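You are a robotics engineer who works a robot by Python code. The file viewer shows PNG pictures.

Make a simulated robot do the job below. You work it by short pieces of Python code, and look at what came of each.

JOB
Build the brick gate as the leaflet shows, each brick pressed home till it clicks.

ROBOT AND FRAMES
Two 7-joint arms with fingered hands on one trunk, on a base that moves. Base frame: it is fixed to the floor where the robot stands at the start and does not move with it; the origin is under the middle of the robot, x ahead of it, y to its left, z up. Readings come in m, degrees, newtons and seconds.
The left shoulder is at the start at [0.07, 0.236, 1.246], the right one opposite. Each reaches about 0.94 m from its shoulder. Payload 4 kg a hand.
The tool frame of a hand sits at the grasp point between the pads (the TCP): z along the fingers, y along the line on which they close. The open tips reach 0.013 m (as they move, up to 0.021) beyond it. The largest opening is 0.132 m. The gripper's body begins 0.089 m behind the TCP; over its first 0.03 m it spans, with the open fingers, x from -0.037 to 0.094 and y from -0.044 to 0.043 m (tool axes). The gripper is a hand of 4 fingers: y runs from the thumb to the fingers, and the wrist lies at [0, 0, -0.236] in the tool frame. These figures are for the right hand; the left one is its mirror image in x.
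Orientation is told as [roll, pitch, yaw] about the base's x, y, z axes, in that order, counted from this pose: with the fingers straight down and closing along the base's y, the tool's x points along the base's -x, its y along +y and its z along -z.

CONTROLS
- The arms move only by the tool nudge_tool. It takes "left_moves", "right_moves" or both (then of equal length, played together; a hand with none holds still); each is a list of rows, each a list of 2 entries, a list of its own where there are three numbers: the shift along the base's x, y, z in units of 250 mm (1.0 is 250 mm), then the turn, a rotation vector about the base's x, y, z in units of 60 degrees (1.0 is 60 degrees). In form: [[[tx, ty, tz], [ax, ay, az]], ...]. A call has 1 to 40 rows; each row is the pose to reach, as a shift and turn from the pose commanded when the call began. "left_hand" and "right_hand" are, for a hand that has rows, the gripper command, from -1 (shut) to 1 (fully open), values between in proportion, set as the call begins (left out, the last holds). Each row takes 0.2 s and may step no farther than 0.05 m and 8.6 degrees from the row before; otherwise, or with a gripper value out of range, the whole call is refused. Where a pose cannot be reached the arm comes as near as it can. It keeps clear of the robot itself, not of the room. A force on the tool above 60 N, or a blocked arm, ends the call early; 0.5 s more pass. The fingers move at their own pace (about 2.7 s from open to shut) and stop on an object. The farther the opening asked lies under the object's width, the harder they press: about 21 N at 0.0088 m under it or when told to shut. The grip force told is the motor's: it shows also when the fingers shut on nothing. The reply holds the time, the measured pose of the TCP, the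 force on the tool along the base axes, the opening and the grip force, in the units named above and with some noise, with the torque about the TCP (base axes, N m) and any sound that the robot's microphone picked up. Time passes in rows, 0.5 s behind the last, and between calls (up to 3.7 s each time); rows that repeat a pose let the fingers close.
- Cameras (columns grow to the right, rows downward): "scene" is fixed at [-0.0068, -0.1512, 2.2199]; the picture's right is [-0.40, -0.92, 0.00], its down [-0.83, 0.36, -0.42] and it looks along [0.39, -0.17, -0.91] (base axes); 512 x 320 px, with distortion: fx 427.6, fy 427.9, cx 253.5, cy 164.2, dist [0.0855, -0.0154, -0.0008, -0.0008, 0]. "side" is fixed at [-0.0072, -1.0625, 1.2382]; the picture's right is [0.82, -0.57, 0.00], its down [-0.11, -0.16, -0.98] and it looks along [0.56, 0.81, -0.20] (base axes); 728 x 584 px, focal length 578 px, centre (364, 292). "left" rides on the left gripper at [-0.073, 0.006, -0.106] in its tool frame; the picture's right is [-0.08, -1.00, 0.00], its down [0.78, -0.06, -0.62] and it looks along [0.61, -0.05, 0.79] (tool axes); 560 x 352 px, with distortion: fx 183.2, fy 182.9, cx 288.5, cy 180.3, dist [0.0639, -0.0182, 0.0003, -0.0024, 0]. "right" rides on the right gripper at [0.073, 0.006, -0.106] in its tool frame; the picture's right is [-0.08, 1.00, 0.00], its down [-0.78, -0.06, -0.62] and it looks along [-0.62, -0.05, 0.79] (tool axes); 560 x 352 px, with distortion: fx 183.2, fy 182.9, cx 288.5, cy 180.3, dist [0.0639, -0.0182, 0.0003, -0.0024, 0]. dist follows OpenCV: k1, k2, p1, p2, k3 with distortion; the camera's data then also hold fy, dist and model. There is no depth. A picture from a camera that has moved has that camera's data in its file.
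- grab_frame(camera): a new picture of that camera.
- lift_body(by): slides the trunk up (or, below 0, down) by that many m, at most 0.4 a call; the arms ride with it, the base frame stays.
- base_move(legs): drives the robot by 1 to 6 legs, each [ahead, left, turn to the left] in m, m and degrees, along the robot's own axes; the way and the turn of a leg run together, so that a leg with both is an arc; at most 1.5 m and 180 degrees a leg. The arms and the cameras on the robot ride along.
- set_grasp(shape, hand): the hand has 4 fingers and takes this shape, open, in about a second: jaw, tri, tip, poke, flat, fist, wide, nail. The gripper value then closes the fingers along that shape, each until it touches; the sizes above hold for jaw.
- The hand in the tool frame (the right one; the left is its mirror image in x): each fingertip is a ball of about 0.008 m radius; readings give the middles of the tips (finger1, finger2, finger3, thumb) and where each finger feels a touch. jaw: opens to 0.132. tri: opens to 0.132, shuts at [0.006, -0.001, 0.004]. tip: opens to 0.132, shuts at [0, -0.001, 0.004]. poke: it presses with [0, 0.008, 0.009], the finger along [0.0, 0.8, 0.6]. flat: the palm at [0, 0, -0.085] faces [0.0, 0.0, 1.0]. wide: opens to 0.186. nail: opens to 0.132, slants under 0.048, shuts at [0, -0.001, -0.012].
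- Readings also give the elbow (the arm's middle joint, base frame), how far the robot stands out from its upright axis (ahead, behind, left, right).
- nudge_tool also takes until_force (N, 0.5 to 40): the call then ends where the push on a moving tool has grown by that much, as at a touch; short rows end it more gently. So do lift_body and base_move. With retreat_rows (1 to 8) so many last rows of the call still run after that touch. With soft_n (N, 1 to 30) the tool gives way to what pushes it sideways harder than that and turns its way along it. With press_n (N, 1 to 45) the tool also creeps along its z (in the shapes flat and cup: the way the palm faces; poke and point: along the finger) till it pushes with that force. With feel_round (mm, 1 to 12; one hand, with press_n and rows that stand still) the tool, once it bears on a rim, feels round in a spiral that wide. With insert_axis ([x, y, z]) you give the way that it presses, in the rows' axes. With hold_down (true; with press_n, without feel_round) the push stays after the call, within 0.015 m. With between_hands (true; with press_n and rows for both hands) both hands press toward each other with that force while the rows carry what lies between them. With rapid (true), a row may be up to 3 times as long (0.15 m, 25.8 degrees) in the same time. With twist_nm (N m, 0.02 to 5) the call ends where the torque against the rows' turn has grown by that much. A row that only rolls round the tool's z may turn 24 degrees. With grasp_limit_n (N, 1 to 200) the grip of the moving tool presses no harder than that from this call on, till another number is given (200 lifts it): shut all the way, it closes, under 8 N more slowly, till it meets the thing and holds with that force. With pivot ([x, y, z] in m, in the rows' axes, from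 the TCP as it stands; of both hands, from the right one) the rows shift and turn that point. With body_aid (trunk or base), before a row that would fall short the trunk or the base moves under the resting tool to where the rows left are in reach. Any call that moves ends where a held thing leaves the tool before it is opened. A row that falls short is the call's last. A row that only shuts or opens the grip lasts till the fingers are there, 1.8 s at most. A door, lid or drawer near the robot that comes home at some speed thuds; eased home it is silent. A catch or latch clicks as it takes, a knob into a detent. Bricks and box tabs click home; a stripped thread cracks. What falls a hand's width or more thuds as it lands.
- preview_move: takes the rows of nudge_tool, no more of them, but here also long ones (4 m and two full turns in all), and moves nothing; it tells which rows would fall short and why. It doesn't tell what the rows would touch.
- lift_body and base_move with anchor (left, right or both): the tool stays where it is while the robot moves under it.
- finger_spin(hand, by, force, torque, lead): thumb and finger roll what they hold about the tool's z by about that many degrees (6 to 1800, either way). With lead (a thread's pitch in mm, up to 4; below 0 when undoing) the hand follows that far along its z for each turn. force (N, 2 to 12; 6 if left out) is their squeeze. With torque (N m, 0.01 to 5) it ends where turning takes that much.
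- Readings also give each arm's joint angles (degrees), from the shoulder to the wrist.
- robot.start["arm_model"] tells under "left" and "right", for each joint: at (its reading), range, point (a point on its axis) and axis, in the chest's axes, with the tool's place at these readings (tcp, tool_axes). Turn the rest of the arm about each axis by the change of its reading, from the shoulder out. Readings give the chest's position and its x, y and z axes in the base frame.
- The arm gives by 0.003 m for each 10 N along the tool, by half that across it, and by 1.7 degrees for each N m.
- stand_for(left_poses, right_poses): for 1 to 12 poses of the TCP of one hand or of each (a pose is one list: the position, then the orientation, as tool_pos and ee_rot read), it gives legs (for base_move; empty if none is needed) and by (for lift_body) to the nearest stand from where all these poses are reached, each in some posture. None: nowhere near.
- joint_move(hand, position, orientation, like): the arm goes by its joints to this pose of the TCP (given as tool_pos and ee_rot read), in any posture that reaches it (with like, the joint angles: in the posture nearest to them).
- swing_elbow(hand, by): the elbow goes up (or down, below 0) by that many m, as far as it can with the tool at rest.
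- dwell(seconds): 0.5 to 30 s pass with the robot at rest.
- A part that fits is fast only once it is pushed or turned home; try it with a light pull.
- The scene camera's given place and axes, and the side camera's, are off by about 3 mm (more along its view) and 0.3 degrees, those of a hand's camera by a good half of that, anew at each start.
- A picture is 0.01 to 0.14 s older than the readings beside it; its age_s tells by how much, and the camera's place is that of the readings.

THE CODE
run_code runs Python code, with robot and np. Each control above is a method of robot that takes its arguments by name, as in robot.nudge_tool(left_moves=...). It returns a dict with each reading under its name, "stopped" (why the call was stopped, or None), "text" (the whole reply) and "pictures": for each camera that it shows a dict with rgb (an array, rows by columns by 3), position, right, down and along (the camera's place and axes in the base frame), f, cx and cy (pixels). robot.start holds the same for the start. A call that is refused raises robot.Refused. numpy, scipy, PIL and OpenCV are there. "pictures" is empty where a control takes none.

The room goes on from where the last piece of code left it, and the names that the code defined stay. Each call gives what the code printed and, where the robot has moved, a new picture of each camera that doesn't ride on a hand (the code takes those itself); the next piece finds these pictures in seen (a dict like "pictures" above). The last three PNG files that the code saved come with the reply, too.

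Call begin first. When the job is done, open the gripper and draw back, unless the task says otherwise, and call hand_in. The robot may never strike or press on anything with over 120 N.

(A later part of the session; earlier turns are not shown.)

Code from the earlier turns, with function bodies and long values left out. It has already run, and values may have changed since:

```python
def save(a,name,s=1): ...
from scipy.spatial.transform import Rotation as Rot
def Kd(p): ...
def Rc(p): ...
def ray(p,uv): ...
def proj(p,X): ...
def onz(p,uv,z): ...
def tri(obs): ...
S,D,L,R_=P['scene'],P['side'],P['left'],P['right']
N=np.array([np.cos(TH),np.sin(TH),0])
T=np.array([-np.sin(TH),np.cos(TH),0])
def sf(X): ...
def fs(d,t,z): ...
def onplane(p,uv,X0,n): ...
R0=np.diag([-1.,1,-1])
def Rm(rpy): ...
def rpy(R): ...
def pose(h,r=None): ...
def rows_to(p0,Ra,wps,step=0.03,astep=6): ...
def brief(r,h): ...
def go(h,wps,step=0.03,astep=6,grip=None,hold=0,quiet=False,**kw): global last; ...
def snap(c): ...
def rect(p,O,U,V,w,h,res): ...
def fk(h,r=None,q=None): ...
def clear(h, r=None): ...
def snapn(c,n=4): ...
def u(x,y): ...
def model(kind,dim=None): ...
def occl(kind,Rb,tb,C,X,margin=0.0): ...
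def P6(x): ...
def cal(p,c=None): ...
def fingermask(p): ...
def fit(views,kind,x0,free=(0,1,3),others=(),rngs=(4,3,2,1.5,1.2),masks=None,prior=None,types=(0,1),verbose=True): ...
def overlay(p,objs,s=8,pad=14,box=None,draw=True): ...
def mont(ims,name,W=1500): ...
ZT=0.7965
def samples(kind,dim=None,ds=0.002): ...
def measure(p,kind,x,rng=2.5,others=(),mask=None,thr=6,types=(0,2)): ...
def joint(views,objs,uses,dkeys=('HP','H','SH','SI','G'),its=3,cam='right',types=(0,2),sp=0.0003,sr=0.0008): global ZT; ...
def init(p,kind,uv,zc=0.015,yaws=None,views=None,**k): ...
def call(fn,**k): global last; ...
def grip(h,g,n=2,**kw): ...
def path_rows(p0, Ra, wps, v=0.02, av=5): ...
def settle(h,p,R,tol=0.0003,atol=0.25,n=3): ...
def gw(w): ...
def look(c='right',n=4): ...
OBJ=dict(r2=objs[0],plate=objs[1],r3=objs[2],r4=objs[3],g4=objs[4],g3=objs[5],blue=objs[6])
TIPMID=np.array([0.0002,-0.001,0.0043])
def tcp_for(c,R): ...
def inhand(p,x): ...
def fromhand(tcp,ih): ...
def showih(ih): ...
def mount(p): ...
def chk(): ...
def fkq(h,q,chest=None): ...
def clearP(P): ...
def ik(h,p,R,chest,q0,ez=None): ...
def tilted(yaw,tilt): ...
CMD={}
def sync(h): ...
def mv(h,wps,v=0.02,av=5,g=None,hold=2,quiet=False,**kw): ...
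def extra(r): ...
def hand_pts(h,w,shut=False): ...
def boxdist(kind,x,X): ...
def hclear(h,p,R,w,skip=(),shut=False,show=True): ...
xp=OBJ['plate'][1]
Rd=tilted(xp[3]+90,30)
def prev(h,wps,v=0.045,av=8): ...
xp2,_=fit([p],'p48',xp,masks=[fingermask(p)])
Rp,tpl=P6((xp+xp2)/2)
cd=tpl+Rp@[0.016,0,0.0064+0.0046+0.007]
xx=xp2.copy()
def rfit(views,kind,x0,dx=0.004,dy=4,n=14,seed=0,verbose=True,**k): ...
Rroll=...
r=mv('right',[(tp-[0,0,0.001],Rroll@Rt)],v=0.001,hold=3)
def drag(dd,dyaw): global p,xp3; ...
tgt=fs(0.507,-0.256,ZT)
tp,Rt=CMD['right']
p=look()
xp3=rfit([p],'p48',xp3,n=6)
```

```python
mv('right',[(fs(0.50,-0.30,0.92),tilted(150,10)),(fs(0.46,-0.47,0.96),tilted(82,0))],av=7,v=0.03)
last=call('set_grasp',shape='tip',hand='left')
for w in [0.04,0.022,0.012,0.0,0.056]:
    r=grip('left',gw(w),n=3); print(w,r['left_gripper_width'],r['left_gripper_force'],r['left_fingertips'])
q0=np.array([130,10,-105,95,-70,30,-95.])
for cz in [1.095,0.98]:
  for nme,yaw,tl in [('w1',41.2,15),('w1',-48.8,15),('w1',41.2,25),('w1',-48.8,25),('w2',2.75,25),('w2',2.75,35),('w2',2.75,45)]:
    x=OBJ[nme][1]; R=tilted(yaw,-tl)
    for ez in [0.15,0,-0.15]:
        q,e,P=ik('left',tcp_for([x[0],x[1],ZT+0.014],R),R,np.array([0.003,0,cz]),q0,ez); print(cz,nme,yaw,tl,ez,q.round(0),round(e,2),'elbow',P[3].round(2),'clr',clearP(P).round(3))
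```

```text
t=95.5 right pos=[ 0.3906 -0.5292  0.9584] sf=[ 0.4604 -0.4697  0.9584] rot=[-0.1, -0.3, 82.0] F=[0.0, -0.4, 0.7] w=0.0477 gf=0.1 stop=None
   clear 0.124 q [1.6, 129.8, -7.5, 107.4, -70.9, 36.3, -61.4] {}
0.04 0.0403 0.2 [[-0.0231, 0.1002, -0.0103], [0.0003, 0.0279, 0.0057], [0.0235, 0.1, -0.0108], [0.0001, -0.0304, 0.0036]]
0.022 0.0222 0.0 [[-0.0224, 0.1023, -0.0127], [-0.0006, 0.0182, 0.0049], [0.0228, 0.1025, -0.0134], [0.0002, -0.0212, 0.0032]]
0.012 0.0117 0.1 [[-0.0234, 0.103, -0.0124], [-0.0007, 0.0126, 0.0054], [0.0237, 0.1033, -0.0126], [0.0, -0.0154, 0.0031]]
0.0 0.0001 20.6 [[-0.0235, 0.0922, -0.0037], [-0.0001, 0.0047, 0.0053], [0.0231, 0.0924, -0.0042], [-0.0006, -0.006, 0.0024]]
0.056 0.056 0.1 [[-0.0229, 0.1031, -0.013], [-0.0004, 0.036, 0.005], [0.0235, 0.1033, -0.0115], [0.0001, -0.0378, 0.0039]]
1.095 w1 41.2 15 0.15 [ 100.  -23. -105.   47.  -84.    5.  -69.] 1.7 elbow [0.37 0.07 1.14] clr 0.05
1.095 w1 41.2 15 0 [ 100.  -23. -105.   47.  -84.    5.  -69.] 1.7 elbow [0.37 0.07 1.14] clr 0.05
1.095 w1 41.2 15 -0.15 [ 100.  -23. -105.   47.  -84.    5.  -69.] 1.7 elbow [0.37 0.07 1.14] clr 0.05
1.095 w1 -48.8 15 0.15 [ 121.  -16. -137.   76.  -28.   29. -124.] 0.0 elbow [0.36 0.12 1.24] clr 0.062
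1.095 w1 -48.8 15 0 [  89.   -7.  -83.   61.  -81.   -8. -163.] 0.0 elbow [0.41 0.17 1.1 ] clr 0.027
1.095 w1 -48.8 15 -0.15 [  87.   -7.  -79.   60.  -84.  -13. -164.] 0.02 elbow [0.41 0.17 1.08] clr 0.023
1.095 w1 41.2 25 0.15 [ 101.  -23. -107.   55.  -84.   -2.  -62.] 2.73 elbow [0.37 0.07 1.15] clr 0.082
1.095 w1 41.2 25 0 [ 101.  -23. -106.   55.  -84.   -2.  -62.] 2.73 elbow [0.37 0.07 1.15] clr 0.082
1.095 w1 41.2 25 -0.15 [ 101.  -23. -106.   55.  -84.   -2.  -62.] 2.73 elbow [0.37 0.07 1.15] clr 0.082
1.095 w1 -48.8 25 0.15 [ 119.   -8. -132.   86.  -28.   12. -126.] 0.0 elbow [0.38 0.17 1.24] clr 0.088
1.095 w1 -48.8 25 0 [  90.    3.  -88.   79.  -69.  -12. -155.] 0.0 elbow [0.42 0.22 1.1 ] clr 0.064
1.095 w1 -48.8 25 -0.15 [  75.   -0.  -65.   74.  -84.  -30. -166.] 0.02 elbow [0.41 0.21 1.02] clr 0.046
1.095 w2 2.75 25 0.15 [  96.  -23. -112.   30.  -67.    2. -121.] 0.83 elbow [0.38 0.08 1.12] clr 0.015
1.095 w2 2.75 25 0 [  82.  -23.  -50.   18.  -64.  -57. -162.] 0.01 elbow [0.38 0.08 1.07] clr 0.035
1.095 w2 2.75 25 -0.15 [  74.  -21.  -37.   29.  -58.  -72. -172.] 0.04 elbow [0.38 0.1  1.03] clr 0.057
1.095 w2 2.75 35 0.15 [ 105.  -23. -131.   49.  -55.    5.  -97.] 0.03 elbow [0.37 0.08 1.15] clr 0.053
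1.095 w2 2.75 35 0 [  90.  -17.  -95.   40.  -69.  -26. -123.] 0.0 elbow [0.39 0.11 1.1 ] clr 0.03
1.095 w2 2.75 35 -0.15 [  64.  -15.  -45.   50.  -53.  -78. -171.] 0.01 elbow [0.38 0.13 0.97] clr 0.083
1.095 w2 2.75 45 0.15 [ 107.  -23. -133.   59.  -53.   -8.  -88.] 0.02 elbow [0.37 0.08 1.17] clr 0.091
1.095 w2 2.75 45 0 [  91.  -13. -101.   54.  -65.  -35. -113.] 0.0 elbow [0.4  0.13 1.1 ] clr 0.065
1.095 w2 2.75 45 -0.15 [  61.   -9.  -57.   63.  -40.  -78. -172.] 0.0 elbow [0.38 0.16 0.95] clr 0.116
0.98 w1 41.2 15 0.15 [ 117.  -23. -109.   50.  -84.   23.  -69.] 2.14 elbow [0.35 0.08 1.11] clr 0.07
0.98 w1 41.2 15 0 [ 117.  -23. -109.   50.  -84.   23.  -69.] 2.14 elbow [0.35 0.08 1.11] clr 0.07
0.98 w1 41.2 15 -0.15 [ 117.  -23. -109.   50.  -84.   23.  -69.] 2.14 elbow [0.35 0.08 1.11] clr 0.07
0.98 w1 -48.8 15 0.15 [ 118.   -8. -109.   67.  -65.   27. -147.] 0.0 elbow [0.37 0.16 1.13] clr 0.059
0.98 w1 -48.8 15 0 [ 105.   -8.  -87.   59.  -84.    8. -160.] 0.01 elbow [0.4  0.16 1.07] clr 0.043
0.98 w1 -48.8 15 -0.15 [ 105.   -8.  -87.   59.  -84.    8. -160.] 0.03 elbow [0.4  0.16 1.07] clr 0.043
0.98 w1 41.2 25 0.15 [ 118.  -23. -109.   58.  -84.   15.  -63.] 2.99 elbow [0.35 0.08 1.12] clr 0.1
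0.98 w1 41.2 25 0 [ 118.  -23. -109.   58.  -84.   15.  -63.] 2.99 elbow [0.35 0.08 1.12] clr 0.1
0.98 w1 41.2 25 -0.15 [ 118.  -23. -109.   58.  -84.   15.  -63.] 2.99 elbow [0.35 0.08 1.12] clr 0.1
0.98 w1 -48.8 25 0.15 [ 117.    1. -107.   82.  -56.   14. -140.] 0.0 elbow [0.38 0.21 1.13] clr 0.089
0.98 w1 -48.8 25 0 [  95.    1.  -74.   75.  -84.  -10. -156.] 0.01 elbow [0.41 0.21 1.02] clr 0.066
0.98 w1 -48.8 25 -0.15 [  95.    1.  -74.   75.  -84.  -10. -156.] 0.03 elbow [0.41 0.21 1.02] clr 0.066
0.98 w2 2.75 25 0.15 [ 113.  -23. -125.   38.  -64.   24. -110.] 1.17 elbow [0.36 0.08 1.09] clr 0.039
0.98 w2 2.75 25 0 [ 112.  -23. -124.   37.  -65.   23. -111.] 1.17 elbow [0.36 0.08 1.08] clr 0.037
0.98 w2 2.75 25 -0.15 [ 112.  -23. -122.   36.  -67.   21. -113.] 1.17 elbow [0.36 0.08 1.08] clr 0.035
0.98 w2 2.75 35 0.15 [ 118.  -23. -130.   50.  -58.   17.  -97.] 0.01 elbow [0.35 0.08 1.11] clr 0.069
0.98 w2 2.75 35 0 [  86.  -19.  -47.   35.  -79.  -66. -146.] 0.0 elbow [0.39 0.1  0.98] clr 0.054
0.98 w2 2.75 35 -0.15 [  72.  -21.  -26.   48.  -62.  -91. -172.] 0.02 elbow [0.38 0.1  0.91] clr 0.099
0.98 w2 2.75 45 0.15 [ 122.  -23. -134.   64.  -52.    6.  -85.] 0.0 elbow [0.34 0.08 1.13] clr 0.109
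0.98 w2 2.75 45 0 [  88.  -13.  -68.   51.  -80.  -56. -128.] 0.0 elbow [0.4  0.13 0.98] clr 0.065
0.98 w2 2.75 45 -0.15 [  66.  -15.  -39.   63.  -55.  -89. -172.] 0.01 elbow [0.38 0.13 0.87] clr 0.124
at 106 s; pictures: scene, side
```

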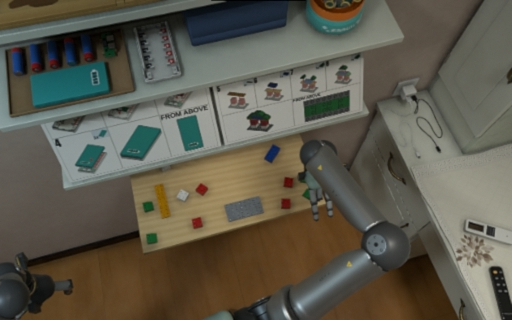

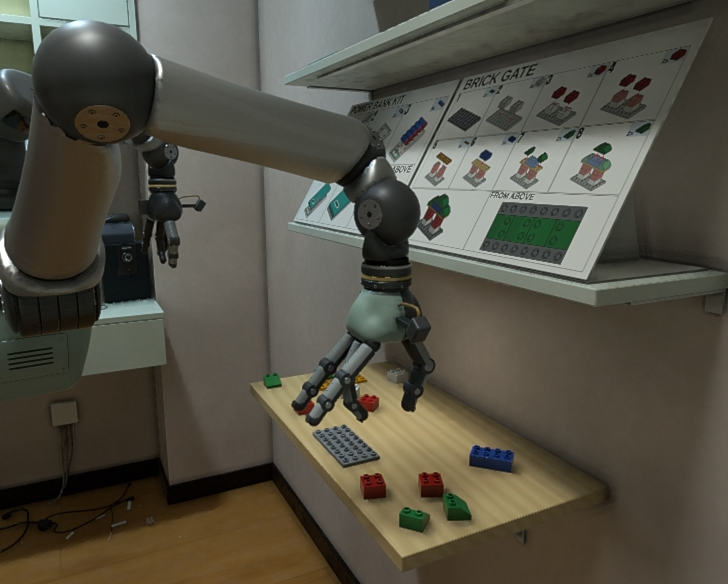

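```python
print('desk corner',tri([(D,(163,310)),(L,(110,273))]), onz(D,[(163,310)],0.75), 'floor corner',onz(D,[(167,505),(272,482)],0.0))
q0=np.array([-30,125,30,110,-45,0,-130.])
for cy,cz in [(0.18,1.095),(0.25,1.095),(0.25,1.0)]:
  print('---',cy,cz)
  for nme,yaw,tl in [('w1',131.2,25),('w1',221.2,25),('w2',182.75,40),('r1',121.8,25),('r1',211.8,25),('orange',173.8,20),('g2',80,0),('g1',79,0),('plate',82,0),('g4',31,0),('blue',125.6,35)]:
    x=OBJ[nme][1]; R=tilted(yaw,tl); qq=q0.copy(); qq[6]=50-yaw
    for ez in [0.2,0.05]:
        q,e,P=ik('right',tcp_for([x[0],x[1],ZT+0.014],R),R,np.array([0.003+0.14*cy,cy,cz]),qq,ez); print(nme,yaw,tl,ez,q.round(0),round(e,2),'elbow',P[3].round(2),'clr',clearP(P).round(3))
p=snap('left'); save(p['rgb'],'a.png',2)
```

```text
desk corner (array([0.3027, 0.1548, 1.0289]), [array([-11.4, -29.7]), array([ 39.7, -45.3])]) [[0.577  1.0999 0.75  ]] floor corner [[0.5223 1.0305 0.    ]
 [0.93   0.9558 0.    ]]
--- 0.18 1.095
w1 131.2 25 0.2 [-53. 147.  38. 111. -64.  -4. -62.] 0.01 elbow [ 0.35 -0.23  1.26] clr 0.074
w1 131.2 25 0.05 [-66. 138.  58. 109. -79. -11. -67.] 0.0 elbow [ 0.35 -0.27  1.19] clr 0.065
w1 221.2 25 0.2 [ -36.  141.    2.  110.   -9.   17. -162.] 0.0 elbow [ 0.28 -0.27  1.29] clr 0.079
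w1 221.2 25 0.05 [ -42.  124.   22.  109.  -33.   13. -172.] 0.02 elbow [ 0.25 -0.33  1.23] clr 0.076
w2 182.75 40 0.2 [ -52.  147.   18.  102.  -16.  -12. -122.] 0.0 elbow [ 0.35 -0.23  1.26] clr 0.058
w2 182.75 40 0.05 [ -66.  130.   48.  100.  -36.  -17. -137.] 0.0 elbow [ 0.32 -0.3   1.18] clr 0.057
r1 121.8 25 0.2 [-48. 147.  25. 108. -57.   0. -60.] 0.0 elbow [ 0.34 -0.23  1.28] clr 0.059
r1 121.8 25 0.05 [-66. 132.  57. 105. -81. -12. -68.] 0.0 elbow [ 0.33 -0.3   1.18] clr 0.044
r1 211.8 25 0.2 [ -33.  138.   -6.  108.   -8.   17. -159.] 0.0 elbow [ 0.26 -0.29  1.29] clr 0.086
r1 211.8 25 0.05 [ -36.  118.   17.  107.  -37.   13. -172.] 0.02 elbow [ 0.22 -0.36  1.22] clr 0.082
orange 173.8 20 0.2 [ -48.  147.   32.  113.  -44.    0. -103.] 0.0 elbow [ 0.34 -0.23  1.28] clr 0.076
orange 173.8 20 0.05 [ -66.  134.   60.  111.  -66.   -7. -111.] 0.0 elbow [ 0.34 -0.28  1.19] clr 0.069
g2 80 0 0.2 [-66. 147.  59.  95. -67.  18. -19.] 1.51 elbow [ 0.38 -0.22  1.21] clr 0.011
g2 80 0 0.05 [-66. 147.  59.  95. -67.  18. -19.] 1.51 elbow [ 0.38 -0.22  1.21] clr 0.011
g1 79 0 0.2 [-55. 147.  50. 119. -60.  17.   1.] 0.01 elbow [ 0.36 -0.22  1.25] clr 0.11
g1 79 0 0.05 [-66. 142.  65. 118. -73.  12.  -2.] 0.0 elbow [ 0.36 -0.25  1.2 ] clr 0.107
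plate 82 0 0.2 [-25. 133.  -8. 107. -42.  26. -46.] 0.0 elbow [ 0.22 -0.31  1.29] clr 0.091
plate 82 0 0.05 [-46. 104.  43. 101. -84.   9. -60.] 0.0 elbow [ 0.19 -0.38  1.15] clr 0.08
g4 31 0 0.2 [-39. 136. -41.  75.  -0.  49.   2.] 0.0 elbow [ 0.26 -0.31  1.27] clr 0.106
g4 31 0 0.05 [-48. 105.  35.  56. -84.  16. -55.] 0.0 elbow [ 0.19 -0.38  1.15] clr 0.081
blue 125.6 35 0.2 [-48. 147. -18.  85. -16.   5. -80.] 0.0 elbow [ 0.33 -0.25  1.27] clr 0.054
blue 125.6 35 0.05 [ -63.  111.   47.   79.  -59.  -18. -119.] 0.0 elbow [ 0.23 -0.37  1.15] clr 0.038
--- 0.25 1.095
w1 131.2 25 0.2 [-44. 147.  19. 113. -50.  -2. -68.] 0.0 elbow [ 0.33 -0.16  1.29] clr 0.076
w1 131.2 25 0.05 [-66. 126.  59. 109. -80. -15. -78.] 0.0 elbow [ 0.32 -0.25  1.17] clr 0.062
w1 221.2 25 0.2 [ -33.  138.   -8.  106.   -4.   23. -168.] 0.0 elbow [ 0.27 -0.22  1.29] clr 0.083
w1 221.2 25 0.05 [ -32.  132.   -2.  106.  -14.   22. -172.] 0.02 elbow [ 0.26 -0.24  1.28] clr 0.082
w2 182.75 40 0.2 [ -48.  147.    4.  101.   -4.   -7. -124.] 0.0 elbow [ 0.34 -0.17  1.27] clr 0.063
w2 182.75 40 0.05 [ -66.  121.   49.   99.  -35.  -14. -147.] 0.0 elbow [ 0.29 -0.27  1.16] clr 0.063
r1 121.8 25 0.2 [-42. 146.  10. 108. -46.   2. -66.] 0.0 elbow [ 0.32 -0.17  1.29] clr 0.06
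r1 121.8 25 0.05 [-66. 121.  58. 103. -81. -15. -80.] 0.0 elbow [ 0.3  -0.27  1.16] clr 0.042
r1 211.8 25 0.2 [ -32.  138.  -17.  102.    0.   24. -163.] 0.0 elbow [ 0.26 -0.22  1.29] clr 0.089
r1 211.8 25 0.05 [ -28.  126.   -6.  102.  -19.   23. -172.] 0.02 elbow [ 0.23 -0.26  1.26] clr 0.087
orange 173.8 20 0.2 [ -41.  144.   18.  114.  -34.    2. -110.] 0.0 elbow [ 0.31 -0.18  1.29] clr 0.078
orange 173.8 20 0.05 [ -66.  123.   61.  111.  -67.   -8. -122.] 0.0 elbow [ 0.3  -0.26  1.17] clr 0.069
g2 80 0 0.2 [-58. 147.  44.  94. -60.  24. -23.] 0.01 elbow [ 0.37 -0.15  1.24] clr 0.003
g2 80 0 0.05 [-66. 143.  57.  92. -72.  18. -28.] 0.0 elbow [ 0.38 -0.17  1.2 ] clr 0.0
g1 79 0 0.2 [-43. 145.  30. 122. -48.  18.  -5.] 0.0 elbow [ 0.32 -0.17  1.29] clr 0.11
g1 79 0 0.05 [-66. 130.  65. 120. -77.  10. -11.] 0.0 elbow [ 0.33 -0.23  1.18] clr 0.105
plate 82 0 0.2 [-25. 134. -17.  99. -36.  32. -53.] 0.0 elbow [ 0.23 -0.24  1.29] clr 0.091
plate 82 0 0.05 [-38. 103.  32.  91. -84.  10. -73.] 0.0 elbow [ 0.18 -0.32  1.15] clr 0.078
g4 31 0 0.2 [-47. 127. -37.  57.  -0.  58.  -2.] 0.01 elbow [ 0.26 -0.27  1.21] clr 0.106
g4 31 0 0.05 [-63. 118.  14.  32. -69.  50. -60.] 0.0 elbow [ 0.27 -0.29  1.15] clr 0.067
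blue 125.6 35 0.2 [-53. 144. -25.  75.  -6.  10. -81.] 0.01 elbow [ 0.34 -0.2   1.24] clr 0.061
blue 125.6 35 0.05 [ -61.  111.   41.   68.  -52.  -11. -127.] 0.0 elbow [ 0.24 -0.3   1.15] clr 0.044
--- 0.25 1.0
w1 131.2 25 0.2 [-37. 138.  33. 112. -69.   4. -75.] 0.0 elbow [ 0.29 -0.2   1.2 ] clr 0.082
w1 131.2 25 0.05 [-50. 129.  54. 110. -84.  -3. -79.] 0.01 elbow [ 0.3  -0.24  1.14] clr 0.075
w1 221.2 25 0.2 [ -19.  132.   -0.  106.  -25.   31. -172.] 0.0 elbow [ 0.21 -0.24  1.21] clr 0.086
w1 221.2 25 0.05 [ -19.  132.   -0.  106.  -25.   31. -172.] 0.02 elbow [ 0.21 -0.24  1.21] clr 0.086
w2 182.75 40 0.2 [ -36.  139.   13.  102.  -21.    0. -129.] 0.0 elbow [ 0.29 -0.2   1.2 ] clr 0.074
w2 182.75 40 0.05 [ -66.  117.   68.   99.  -54.  -11. -149.] 0.0 elbow [ 0.28 -0.28  1.07] clr 0.065
r1 121.8 25 0.2 [-34. 136.  25. 106. -68.   6. -76.] 0.0 elbow [ 0.27 -0.21  1.2 ] clr 0.064
r1 121.8 25 0.05 [-47. 126.  48. 103. -84.  -3. -81.] 0.01 elbow [ 0.28 -0.25  1.14] clr 0.055
r1 211.8 25 0.2 [ -16.  129.   -6.  102.  -28.   31. -172.] 0.0 elbow [ 0.19 -0.26  1.2 ] clr 0.091
r1 211.8 25 0.05 [ -16.  128.   -5.  102.  -29.   31. -172.] 0.02 elbow [ 0.19 -0.26  1.2 ] clr 0.09
orange 173.8 20 0.2 [ -34.  135.   32.  113.  -54.   10. -115.] 0.0 elbow [ 0.27 -0.22  1.2 ] clr 0.083
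orange 173.8 20 0.05 [ -66.  122.   79.  110.  -84.   -2. -123.] 0.0 elbow [ 0.3  -0.26  1.08] clr 0.074
g2 80 0 0.2 [-50. 147.  48.  92. -71.  32. -28.] 0.0 elbow [ 0.35 -0.15  1.18] clr 0.009
g2 80 0 0.05 [-60. 143.  64.  89. -84.  24. -32.] 0.01 elbow [ 0.36 -0.17  1.14] clr 0.0
g1 79 0 0.2 [-38. 137.  46. 121. -68.  28. -10.] 0.0 elbow [ 0.29 -0.2   1.2 ] clr 0.113
g1 79 0 0.05 [-54. 131.  68. 119. -84.  23. -13.] 0.01 elbow [ 0.31 -0.23  1.14] clr 0.112
plate 82 0 0.2 [-13. 128.  -6.  95. -64.  35. -66.] 0.0 elbow [ 0.18 -0.26  1.2 ] clr 0.089
plate 82 0 0.05 [-17. 115.  13.  91. -84.  24. -73.] 0.01 elbow [ 0.18 -0.3   1.14] clr 0.082
g4 31 0 0.2 [-37. 133. -44.  56.  -0.  67.  -2.] 0.01 elbow [ 0.25 -0.25  1.16] clr 0.106
g4 31 0 0.05 [-66. 126.  -6.  18. -77.  76. -70.] 0.0 elbow [ 0.3  -0.27  1.06] clr 0.064
blue 125.6 35 0.2 [-41. 147. -28.  77. -10.  18. -85.] 0.0 elbow [ 0.31 -0.18  1.2 ] clr 0.071
blue 125.6 35 0.05 [ -64.  108.   67.   64.  -70.  -18. -138.] 0.0 elbow [ 0.23 -0.3   1.05] clr 0.045
at 106 s; pictures: a.png
```

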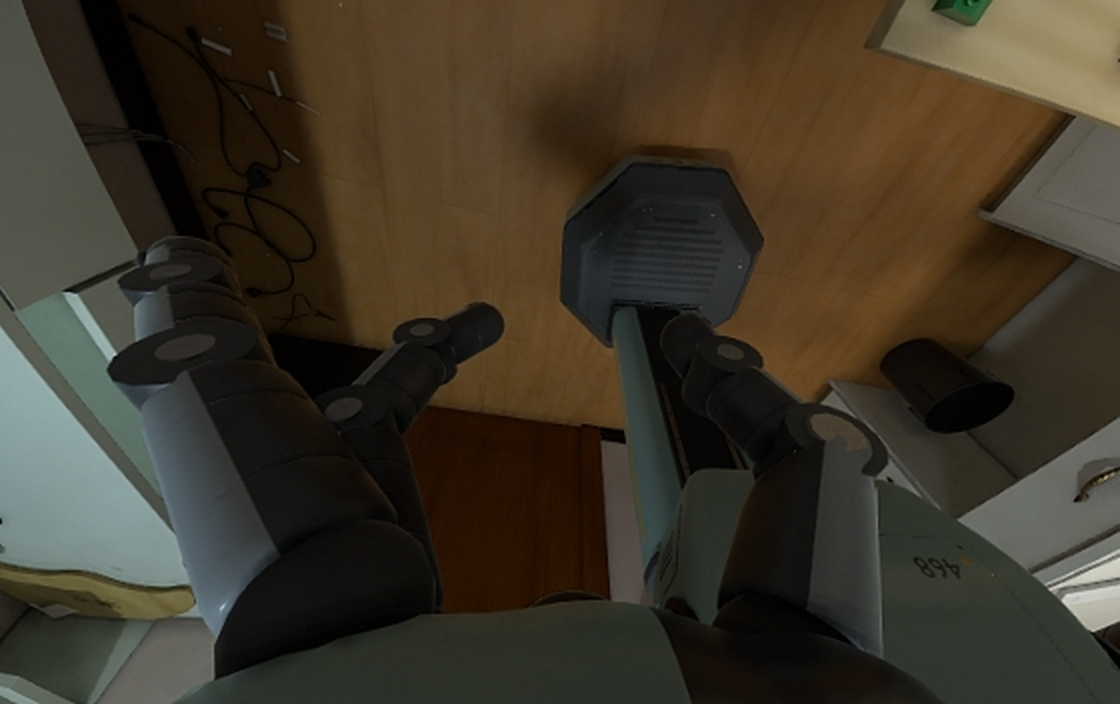

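```python
X,e=tri([(D,(163,310)),(p,(70,129)),(L,(15,149))]); print(X,e)
print(onz(p,[(70,129),(0,152),(95,285)],X[2]))
print('speaker base',onz(D,[(100,302),(153,296)],X[2]),'computer',onz(D,[(0,305),(75,303)],X[2]))
print('floor',onz(p,[(135,170),(190,178),(215,203),(160,130)],0.0))
save(robot.start['pictures']['side']['rgb'][150:560,0:300],'a.png',2.5)
```

```text
[0.3625 0.433  0.9318] [array([-14.5, -10.2]), array([ 52.5, -34.1]), array([-22.6,   0.6])]
[[ 0.3163  0.5125  0.9318]
 [ 0.2759  0.6229  0.9318]
 [-0.119   0.7072  0.9318]]
speaker base [[0.2556 0.4746 0.9318]
 [0.3851 0.4753 0.9318]] computer [[0.0479 0.5767 0.9318]
 [0.2023 0.4974 0.9318]]
floor [[-0.4607  1.3245  0.    ]
 [-0.507   0.9517  0.    ]
 [-0.7728  0.8077  0.    ]
 [-0.1239  1.0388  0.    ]]
at 106 s; pictures: a.png
```

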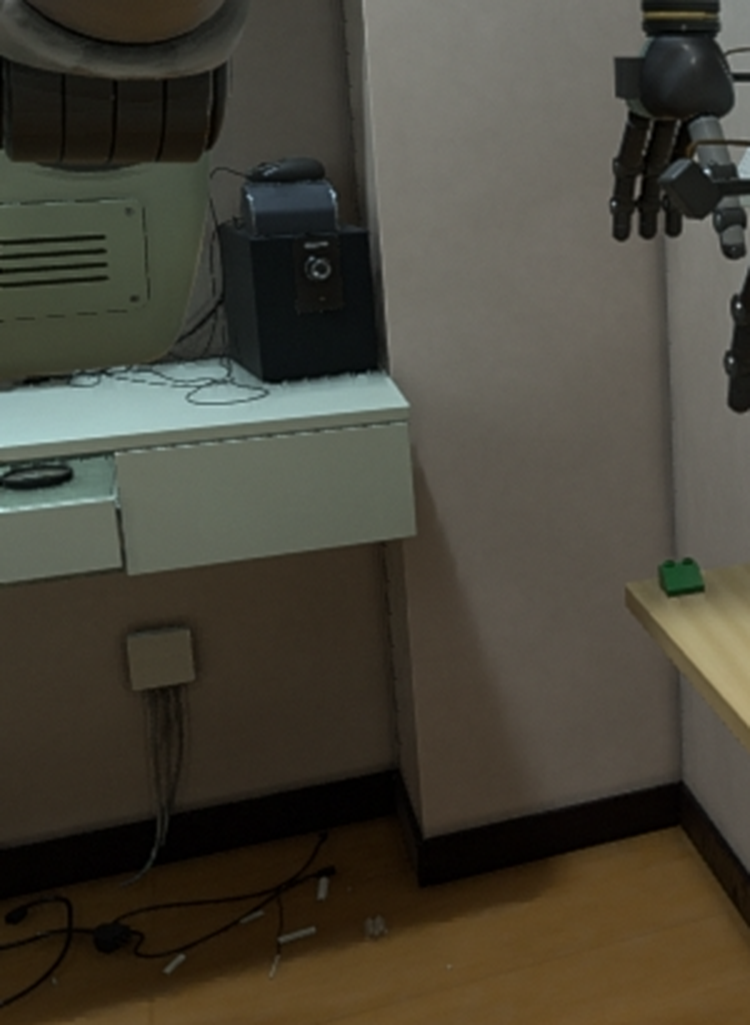

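```python
print(sf(onplane(D,[(163,310)],fs(0.374,0,0),N)))
r=call('base_move',legs=[[0.028,0.198,0]]); print(r['stopped'],r['robot x, y, heading'],r['chest position'],r['stands out']); brief(r,'right'); brief(r,'left')
CMD.clear()
mv('right',[(fs(0.50,-0.25,0.88),tilted(82,0))],g=gw(0.056))
p=look(); xx=rfit([p],'p48',OBJ['plate'][1],n=6); print((xx-OBJ['plate'][1])[:4]*[1e3,1e3,1e3,1]); OBJ['plate']=('p48',xx)
save(p['rgb'],'a.png',2)
```

```text
[[0.374  0.8148 0.8279]]
None [0.0278, 0.1995, 0.1] [0.0307, 0.198, 1.0938] [0.463, 0.288, 0.554, 0.629]
t=107.9 right pos=[ 0.4176 -0.3318  0.9586] sf=[ 0.4597 -0.2705  0.9586] rot=[-0.1, -0.2, 82.0] F=[0.3, -0.5, -0.6] w=0.0477 gf=0.2 stop=None
t=107.9 left pos=[0.3877 0.4496 1.05  ] sf=[0.3214 0.4992 1.05  ] rot=[-0.1, 0.0, -0.1] F=[0.5, 0.0, 0.4] w=0.056 gf=0.0 stop=None
t=109.7 right pos=[ 0.4599 -0.3175  0.8808] sf=[ 0.4996 -0.2504  0.8808] rot=[-0.1, -0.3, 82.0] F=[-0.3, 0.5, 0.1] w=0.0548 gf=0.0 stop=None
   clear 0.084 q [-14.3, 125.8, -0.6, 105.7, -62.7, 28.6, -54.7] {}
p48 sf [ 0.5014 -0.2569  0.7977] yaw 81.7 tilt [0. 0.] n 478 inl 0.83 med 0.16
[-4.2913  1.1841  0.     -0.1459]
at 110 s; pictures: scene, side, a.png
```

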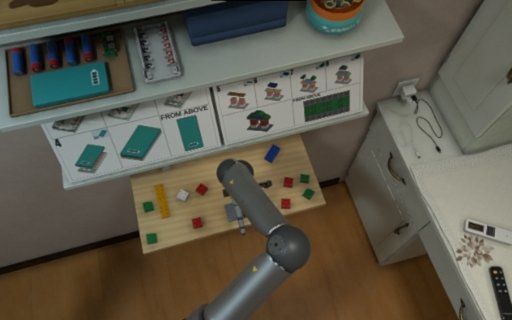

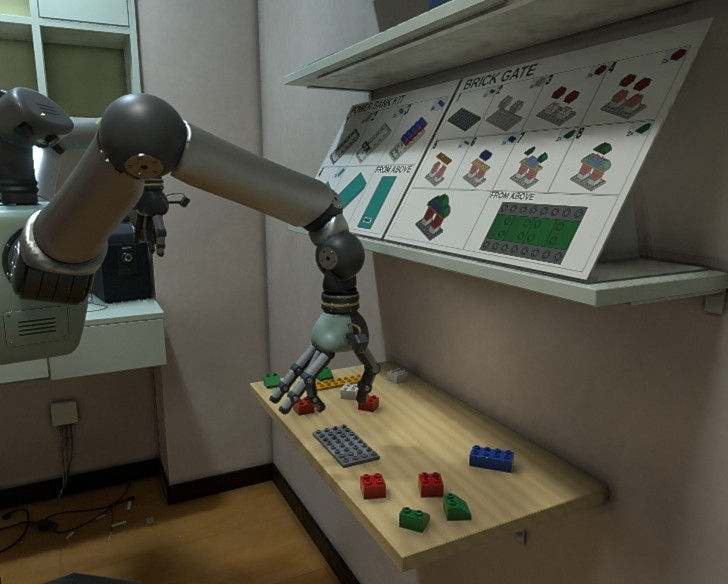

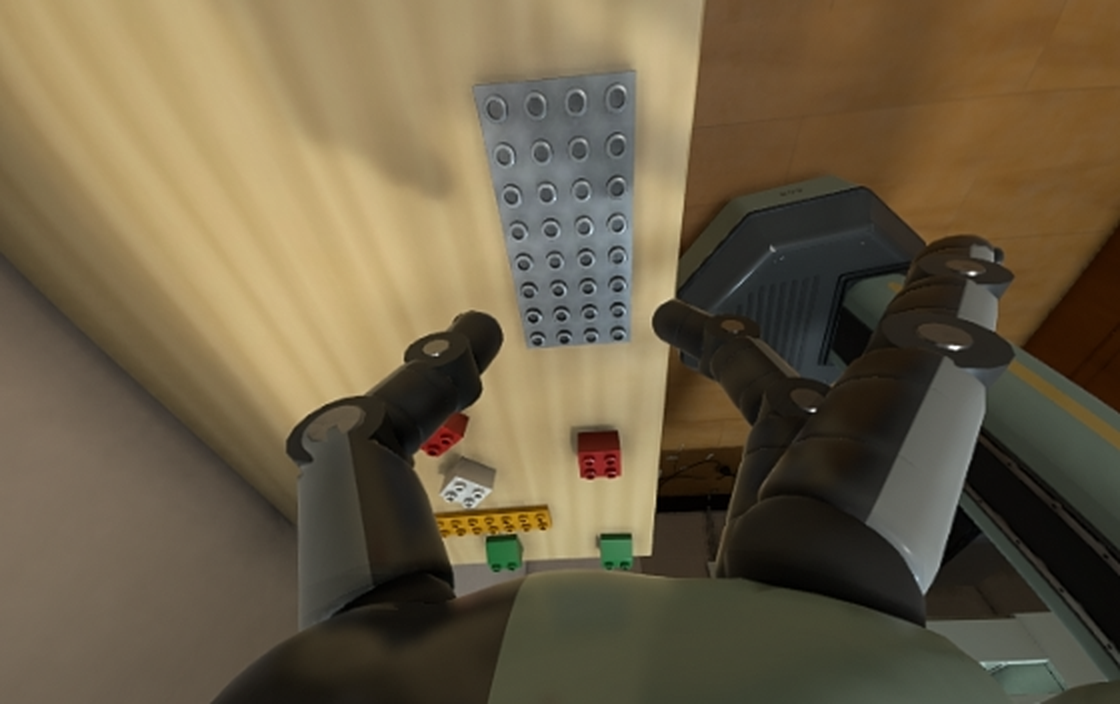

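```python
dsh=(xx-xp3)[:3]
for k in OBJ:
    if k!='plate': y=OBJ[k][1].copy(); y[:2]+=dsh[:2]; OBJ[k]=(OBJ[k][0],y)
for k in ['r2','w1','g1','g2']:
    y=rfit([p],OBJ[k][0],OBJ[k][1],n=8); print(k,(y-OBJ[k][1])[:4]*[1e3,1e3,1e3,1])
    if k=='g2': OBJ[k]=(OBJ[k][0],y)
def tilted(yaw,tilt=0,roll=0): return Rot.from_euler('xyz',[roll,tilt,yaw],degrees=True).as_matrix()@R0
def gpose(name,yaw,tilt=0,roll=0,hz=0.014,off=(0,0)):
    kind,x=OBJ[name]; Rb,tb=P6(x); yw=x[3]+90*np.round((yaw-x[3])/90); R=tilted(yw,tilt,roll)
    return tcp_for(tb+Rb@[off[0],off[1],hz],R),R
def refit(name,p=None,show=True,**k):
    p=p or look(); kind,x=OBJ[name]; k.setdefault('n',5); y=rfit([p],kind,x,**k); OBJ[name]=(kind,y)
    print('   moved',((y-x)[:4]*[1e3,1e3,1e3,1]).round(1)); return p
pg,Rg=gpose('w1',131,25,4); hclear('right',pg,Rg,0.054,skip=['w1'],shut=True)
mv('right',[(fs(0.50,-0.12,0.89),tilted(120,15,2)),(fs(0.54,-0.08,0.875),Rg)],av=6,g=gw(0.054))
mv('right',[(pg+[0,0,0.035],Rg)],v=0.012)
p=refit('w1'); mont([overlay(p,[OBJ['w1']],s=5,pad=70)],'a.png')
```

```text
b22 sf [ 0.4936 -0.0894  0.7977] yaw 81.99 tilt [0. 0.] n 118 inl 0.91 med 0.21
r2 [ 2.4625 -0.6735  0.     -0.0804]
b22 sf [ 0.6036 -0.0627  0.7977] yaw 41.26 tilt [0. 0.] n 131 inl 0.83 med 0.23
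w1 [ 3.6369 -1.2238  0.      0.0556]
slope sf [0.4833 0.0691 0.7977] yaw -100.79 tilt [0. 0.] n 103 inl 0.8 med 0.2
g1 [ 3.1772  0.4355  0.     -0.0158]
slope sf [0.5984 0.0611 0.7977] yaw -94.74 tilt [0. 0.] n 105 inl 0.84 med 0.2
g2 [-1.474  -9.3617  0.      5.2596]
   hand clearance mm [('table', 2), ('r2', 3), ('orange', 14), ('r1', 17)]
t=112.7 right pos=[ 0.5238 -0.1535  0.8753] sf=[ 0.5401 -0.0791  0.8753] rot=[4.3, 24.8, 131.3] F=[0.6, 0.1, -0.2] w=0.0543 gf=0.1 stop=None
   clear 0.109 q [-39.9, 142.3, 36.6, 123.7, -71.8, 2.9, -59.6] {}
t=114.7 right pos=[ 0.583  -0.1437  0.85  ] sf=[ 0.5973 -0.0612  0.85  ] rot=[4.1, 25.1, 131.3] F=[0.4, 1.5, -0.3] w=0.0543 gf=0.1 stop=None
   clear 0.063 q [-49.3, 147.0, 39.1, 110.9, -69.9, 1.6, -63.8] {}
b22 sf [ 0.6028 -0.0607  0.7977] yaw 40.04 tilt [0. 0.] n 61 inl 0.8 med 0.22
   moved [ 3.1  0.8  0.  -1.2]
at 115 s; pictures: scene, side, a.png
```

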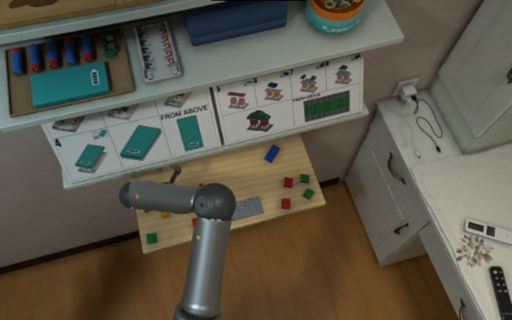

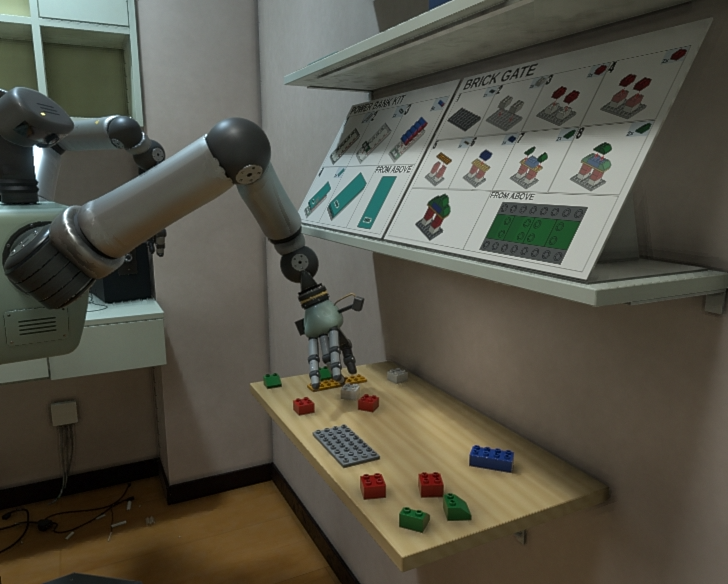

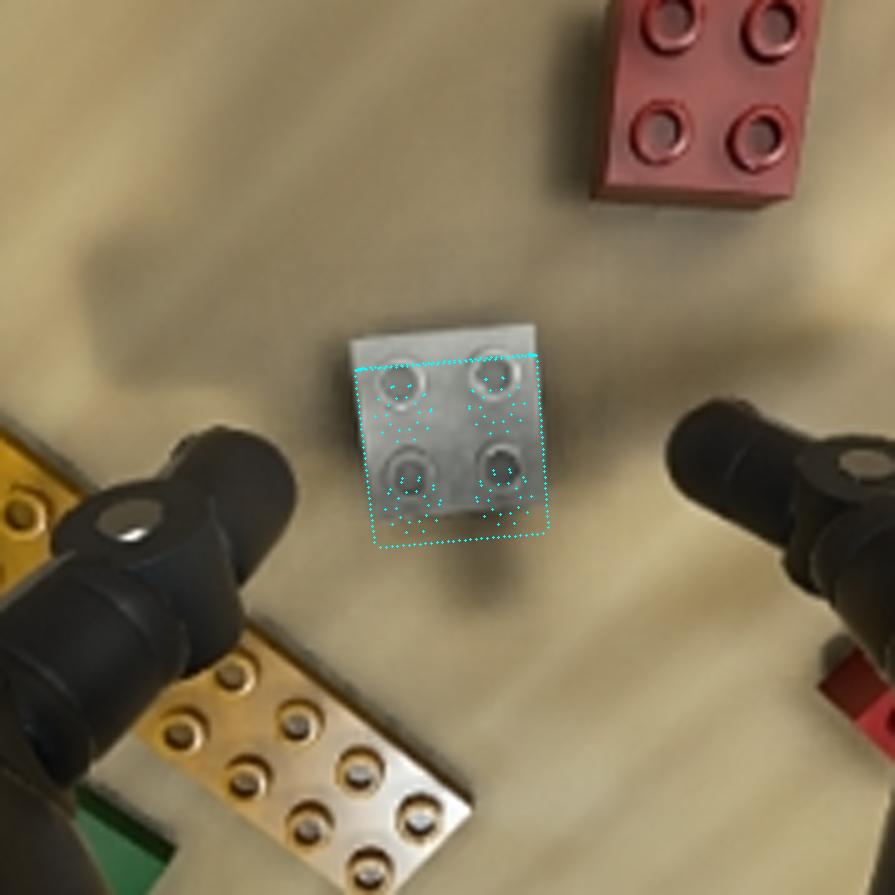

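```python
def refit(name,p=None,**k):
    p=p or look(); kind,x=OBJ[name]; k.setdefault('n',20); k.setdefault('dx',0.006); y=rfit([p],kind,x,**k); OBJ[name]=(kind,y)
    print('   moved',((y-x)[:4]*[1e3,1e3,1e3,1]).round(1)); return p
refit('w1',p); refit('r1',p); im=overlay(p,[OBJ['w1'],OBJ['r1']],s=5,pad=20)
pg,Rg=gpose('w1',131,25,4); hclear('right',pg,Rg,0.054,skip=['w1'],shut=False)
mv('right',[(pg+[0,0,0.02],Rg)],v=0.008,hold=0,quiet=True)
mv('right',[(pg,Rg)],v=0.005,until_force=4)
p=refit('w1'); showih(inhand(p,OBJ['w1'][1])); mont([im,overlay(p,[OBJ['w1']],s=5,pad=50)],'a.png')
```

```text
b22 sf [ 0.6067 -0.0643  0.7977] yaw 40.61 tilt [0. 0.] n 98 inl 0.94 med 0.16
   moved [ 3.4 -4.   0.   0.6]
b22 sf [ 0.6106 -0.1304  0.7977] yaw 31.39 tilt [0. 0.] n 82 inl 0.85 med 0.25
   moved [ 4.7 -0.9  0.  -0.4]
   hand clearance mm [('table', 3), ('r2', 7), ('orange', 16), ('r1', 25)]
   resync; off by [-0.4 -0.6  2.9] 0.3
t=118.8 right pos=[ 0.5896 -0.1476  0.8185] sf=[ 0.6044 -0.0641  0.8185] rot=[3.8, 25.2, 130.5] F=[0.2, -0.1, 0.2] w=0.0542 gf=0.0 stop=stopped in row 9 (right hand): the force on the tool changed by as much as was asked; the commanded pose now lies on the row's line, as far along as the tool got
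   clear 0.062 q [-54.4, 146.7, 39.6, 108.7, -68.8, -2.1, -63.6] {}
b22 sf [ 0.6066 -0.0647  0.7977] yaw 40.31 tilt [0. 0.] n 118 inl 0.64 med 0.28
   moved [-0.2 -0.5  0.  -0.3]
  in hand mm [-6.99 -2.26 19.54] euler [-25.21  -3.72  90.17]
at 119 s; pictures: scene, side, a.png
```

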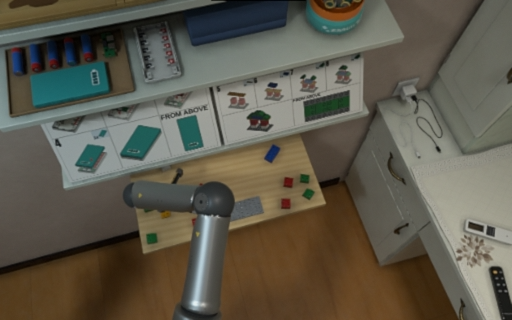

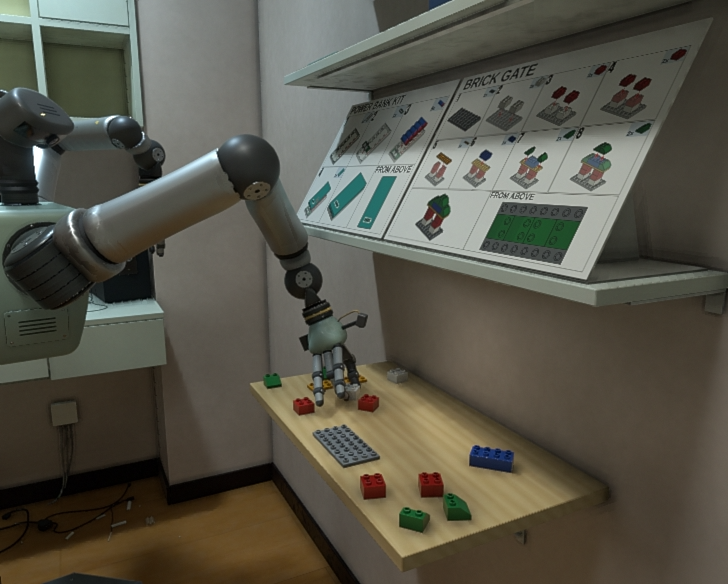

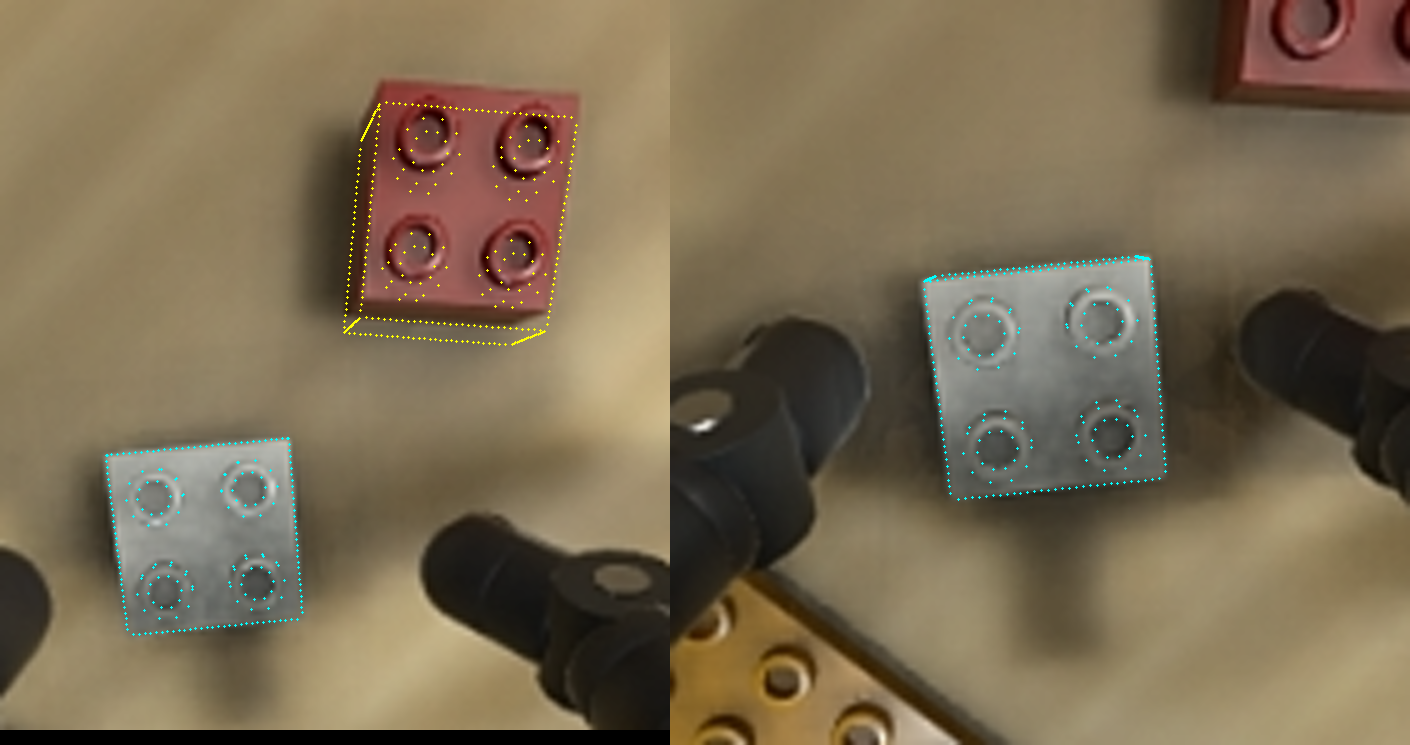

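```python
r=grip('right',-1,n=4,grasp_limit_n=10); brief(r,'right'); print(r['right_fingertips'],r.get('right_touch'))
p=look(); refit('w1',p,n=6,dx=0.003); ih=inhand(p,OBJ['w1'][1]); showih(ih)
tp,Rt=CMD['right']; mv('right',[(tp+[0,0,0.012],Rt),(tp+[0,0,0.04]-0.02*N,Rt)],v=0.008)
p=look(); x5,_=fit([p],'b22',fromhand(p['tcp'],ih),free=(0,1,3,4,5),masks=[fingermask(p)],rngs=(3,2,1.5,1.2)); showih(inhand(p,x5))
mont([overlay(p,[('b22',x5)],s=5,pad=50)],'a.png')
```

```text
t=120.9 right pos=[ 0.5897 -0.1475  0.8184] sf=[ 0.6045 -0.064   0.8184] rot=[3.9, 25.1, 130.6] F=[-0.8, -0.6, 0.1] w=0.0273 gf=9.6 stop=None
[[0.0227, 0.0899, -0.0019], [-0.0004, 0.0209, 0.0055], [-0.023, 0.0905, -0.0021], [0.0004, -0.024, 0.0029]] [None, [0.0003, 0.0144, 0.0049], None, [-0.0001, -0.0155, 0.0042]]
b22 sf [ 0.6063 -0.0648  0.7977] yaw 40.0 tilt [0. 0.] n 117 inl 0.7 med 0.27
   moved [-0.3  0.   0.  -0.3]
  in hand mm [-7.08 -1.91 19.4 ] euler [-25.14  -3.65  90.54]
t=123.0 right pos=[ 0.5707 -0.1438  0.8572] sf=[ 0.5852 -0.063   0.8572] rot=[3.8, 25.1, 130.5] F=[0.9, -0.7, -0.1] w=0.0272 gf=10.6 stop=None
   clear 0.072 q [-49.0, 144.7, 41.5, 113.5, -73.0, 0.9, -62.5] {'right_touch': [None, [0.0003, 0.0156, 0.0051], None, [-0.0001, -0.0159, 0.0035]]}
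b22 sf [ 0.5881 -0.0636  0.8365] yaw 39.48 tilt [-0.44  0.23] n 111 inl 0.56 med 0.26
  in hand mm [-6.4  -2.72 19.67] euler [-24.95  -2.95  90.73]
at 123 s; pictures: scene, side, a.png
```

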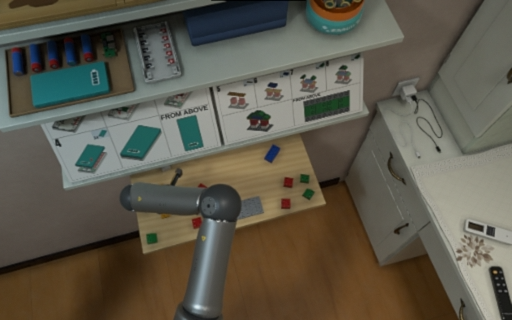

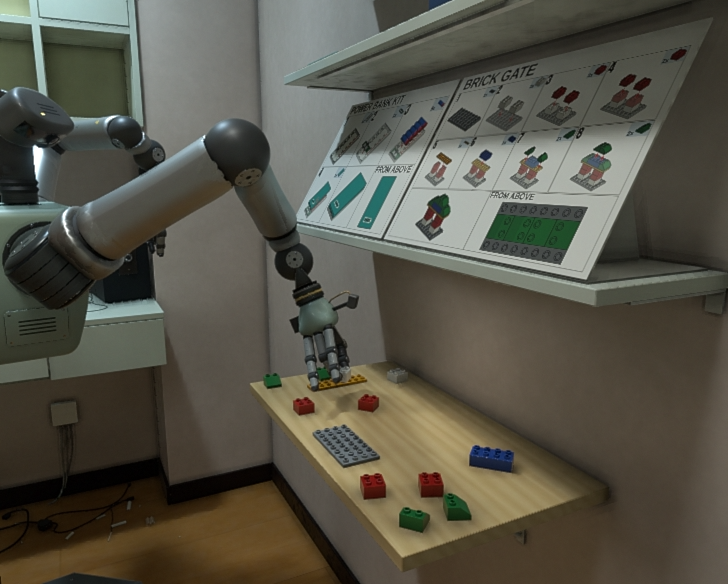

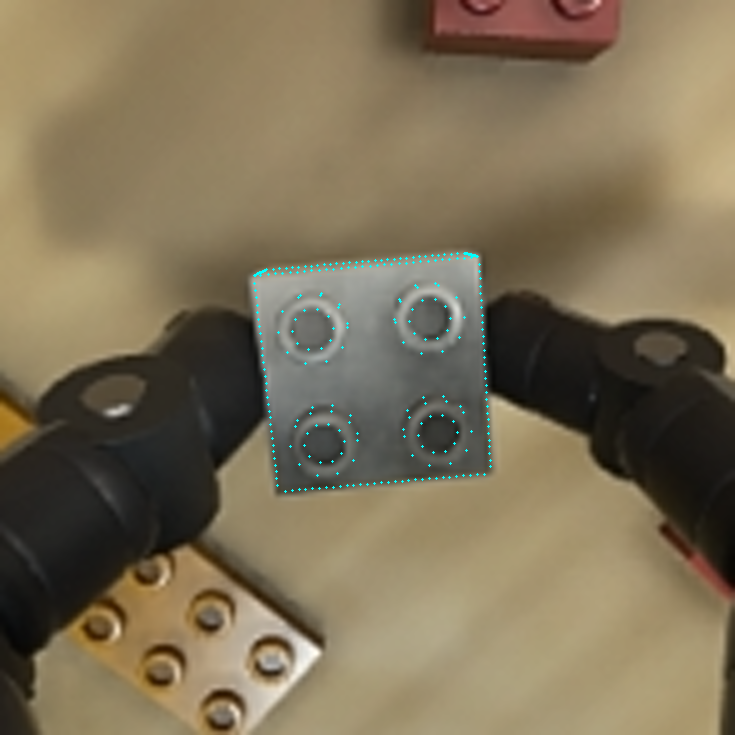

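```python
def tcp_from_obj(x,ih):
    Rb,tb=P6(x); Rt=Rb@ih[0].T; return tb-Rt@ih[1],Rt
def putdown(name,ih,xt,via=(),wopen=0.054,up=0.045,back=0.0):
    pg,Rg=tcp_from_obj(xt,ih); hclear('right',pg,Rg,wopen,skip=[name],shut=True)
    mv('right',list(via)+[(pg+[0,0,0.035],Rg)],v=0.015,av=5)
    mv('right',[(pg+[0,0,0.006],Rg)],v=0.008,hold=1,quiet=True)
    mv('right',[(pg-[0,0,0.005],Rg)],v=0.0015,until_force=2.5)
    grip('right',gw(wopen),n=3)
    tp,Rt=CMD['right']; mv('right',[(tp+[0,0,0.003],Rt),(tp+[0,0,up]-back*N,Rt)],v=0.01)
    OBJ[name]=(OBJ[name][0],np.array(xt,float))
def yaw_for(ih,handyaw):
    # object yaw that results when the hand has this yaw
    R=ih[0].T; y0=np.degrees(np.arctan2(R[1,1],R[0,1]))-90
    return handyaw-y0
xt=np.r_[fs(0.50,-0.148,ZT),yaw_for(ih,82),0,0]; print(xt,rpy(tcp_from_obj(xt,ih)[1]))
putdown('w1',ih,xt,via=[(fs(0.53,-0.10,0.865),tilted(110,25,4))])
pg,Rg=gpose('w1',82)
mv('right',[(pg+[0,0,0.04],Rg)])
p=refit('w1'); mont([overlay(p,[OBJ['w1']],s=5,pad=60)],'a.png')
```

```text
[ 0.4745 -0.2161  0.7977 -6.9421  0.      0.    ] [ 3.9    25.1    83.6565]
   hand clearance mm [('table', 4), ('r1', 27), ('r2', 33), ('plate', 36)]
t=125.9 right pos=[ 0.4744 -0.2148  0.8516] sf=[ 0.4997 -0.1467  0.8516] rot=[4.1, 25.2, 83.6] F=[-0.6, 0.6, 0.4] w=0.0272 gf=9.8 stop=None
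   clear 0.078 q [-44.0, 142.3, 31.3, 114.6, -78.4, 15.5, -25.7] {'right_touch': [None, [0.0002, 0.0152, 0.0039], None, [-0.0002, -0.0153, 0.0043]]}
   resync; off by [-0.5  0.5  3.4] 0.3
t=129.7 right pos=[ 0.4737 -0.2137  0.8168] sf=[ 0.4988 -0.1457  0.8168] rot=[4.1, 25.2, 83.6] F=[0.0, -0.3, 1.3] w=0.0272 gf=10.0 stop=stopped in row 8 (right hand): the force on the tool changed by as much as was asked; the commanded pose now lies on the row's line, as far along as the tool got
   clear 0.082 q [-48.5, 142.6, 30.4, 114.2, -75.2, 12.0, -23.6] {'right_touch': [None, [-0.0002, 0.0145, 0.0047], None, [0.0006, -0.0156, 0.004]]}
t=133.6 right pos=[ 0.4744 -0.2128  0.8628] sf=[ 0.4994 -0.1447  0.8628] rot=[4.0, 25.1, 83.7] F=[0.0, 0.2, -0.3] w=0.0526 gf=0.1 stop=None
   clear 0.076 q [-42.4, 142.8, 30.8, 114.8, -78.5, 16.7, -26.0] {}
t=135.7 right pos=[ 0.4752 -0.2171  0.8544] sf=[ 0.5008 -0.1489  0.8544] rot=[0.0, -0.1, 83.2] F=[0.0, -0.1, -0.2] w=0.0526 gf=0.1 stop=None
   clear 0.085 q [-29.1, 121.6, 23.3, 114.8, -69.0, 20.5, -40.3] {}
b22 sf [ 0.4996 -0.1458  0.7977] yaw -6.52 tilt [0. 0.] n 123 inl 0.87 med 0.22
   moved [-0.1  2.2  0.   0.4]
at 136 s; pictures: scene, side, a.png
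```

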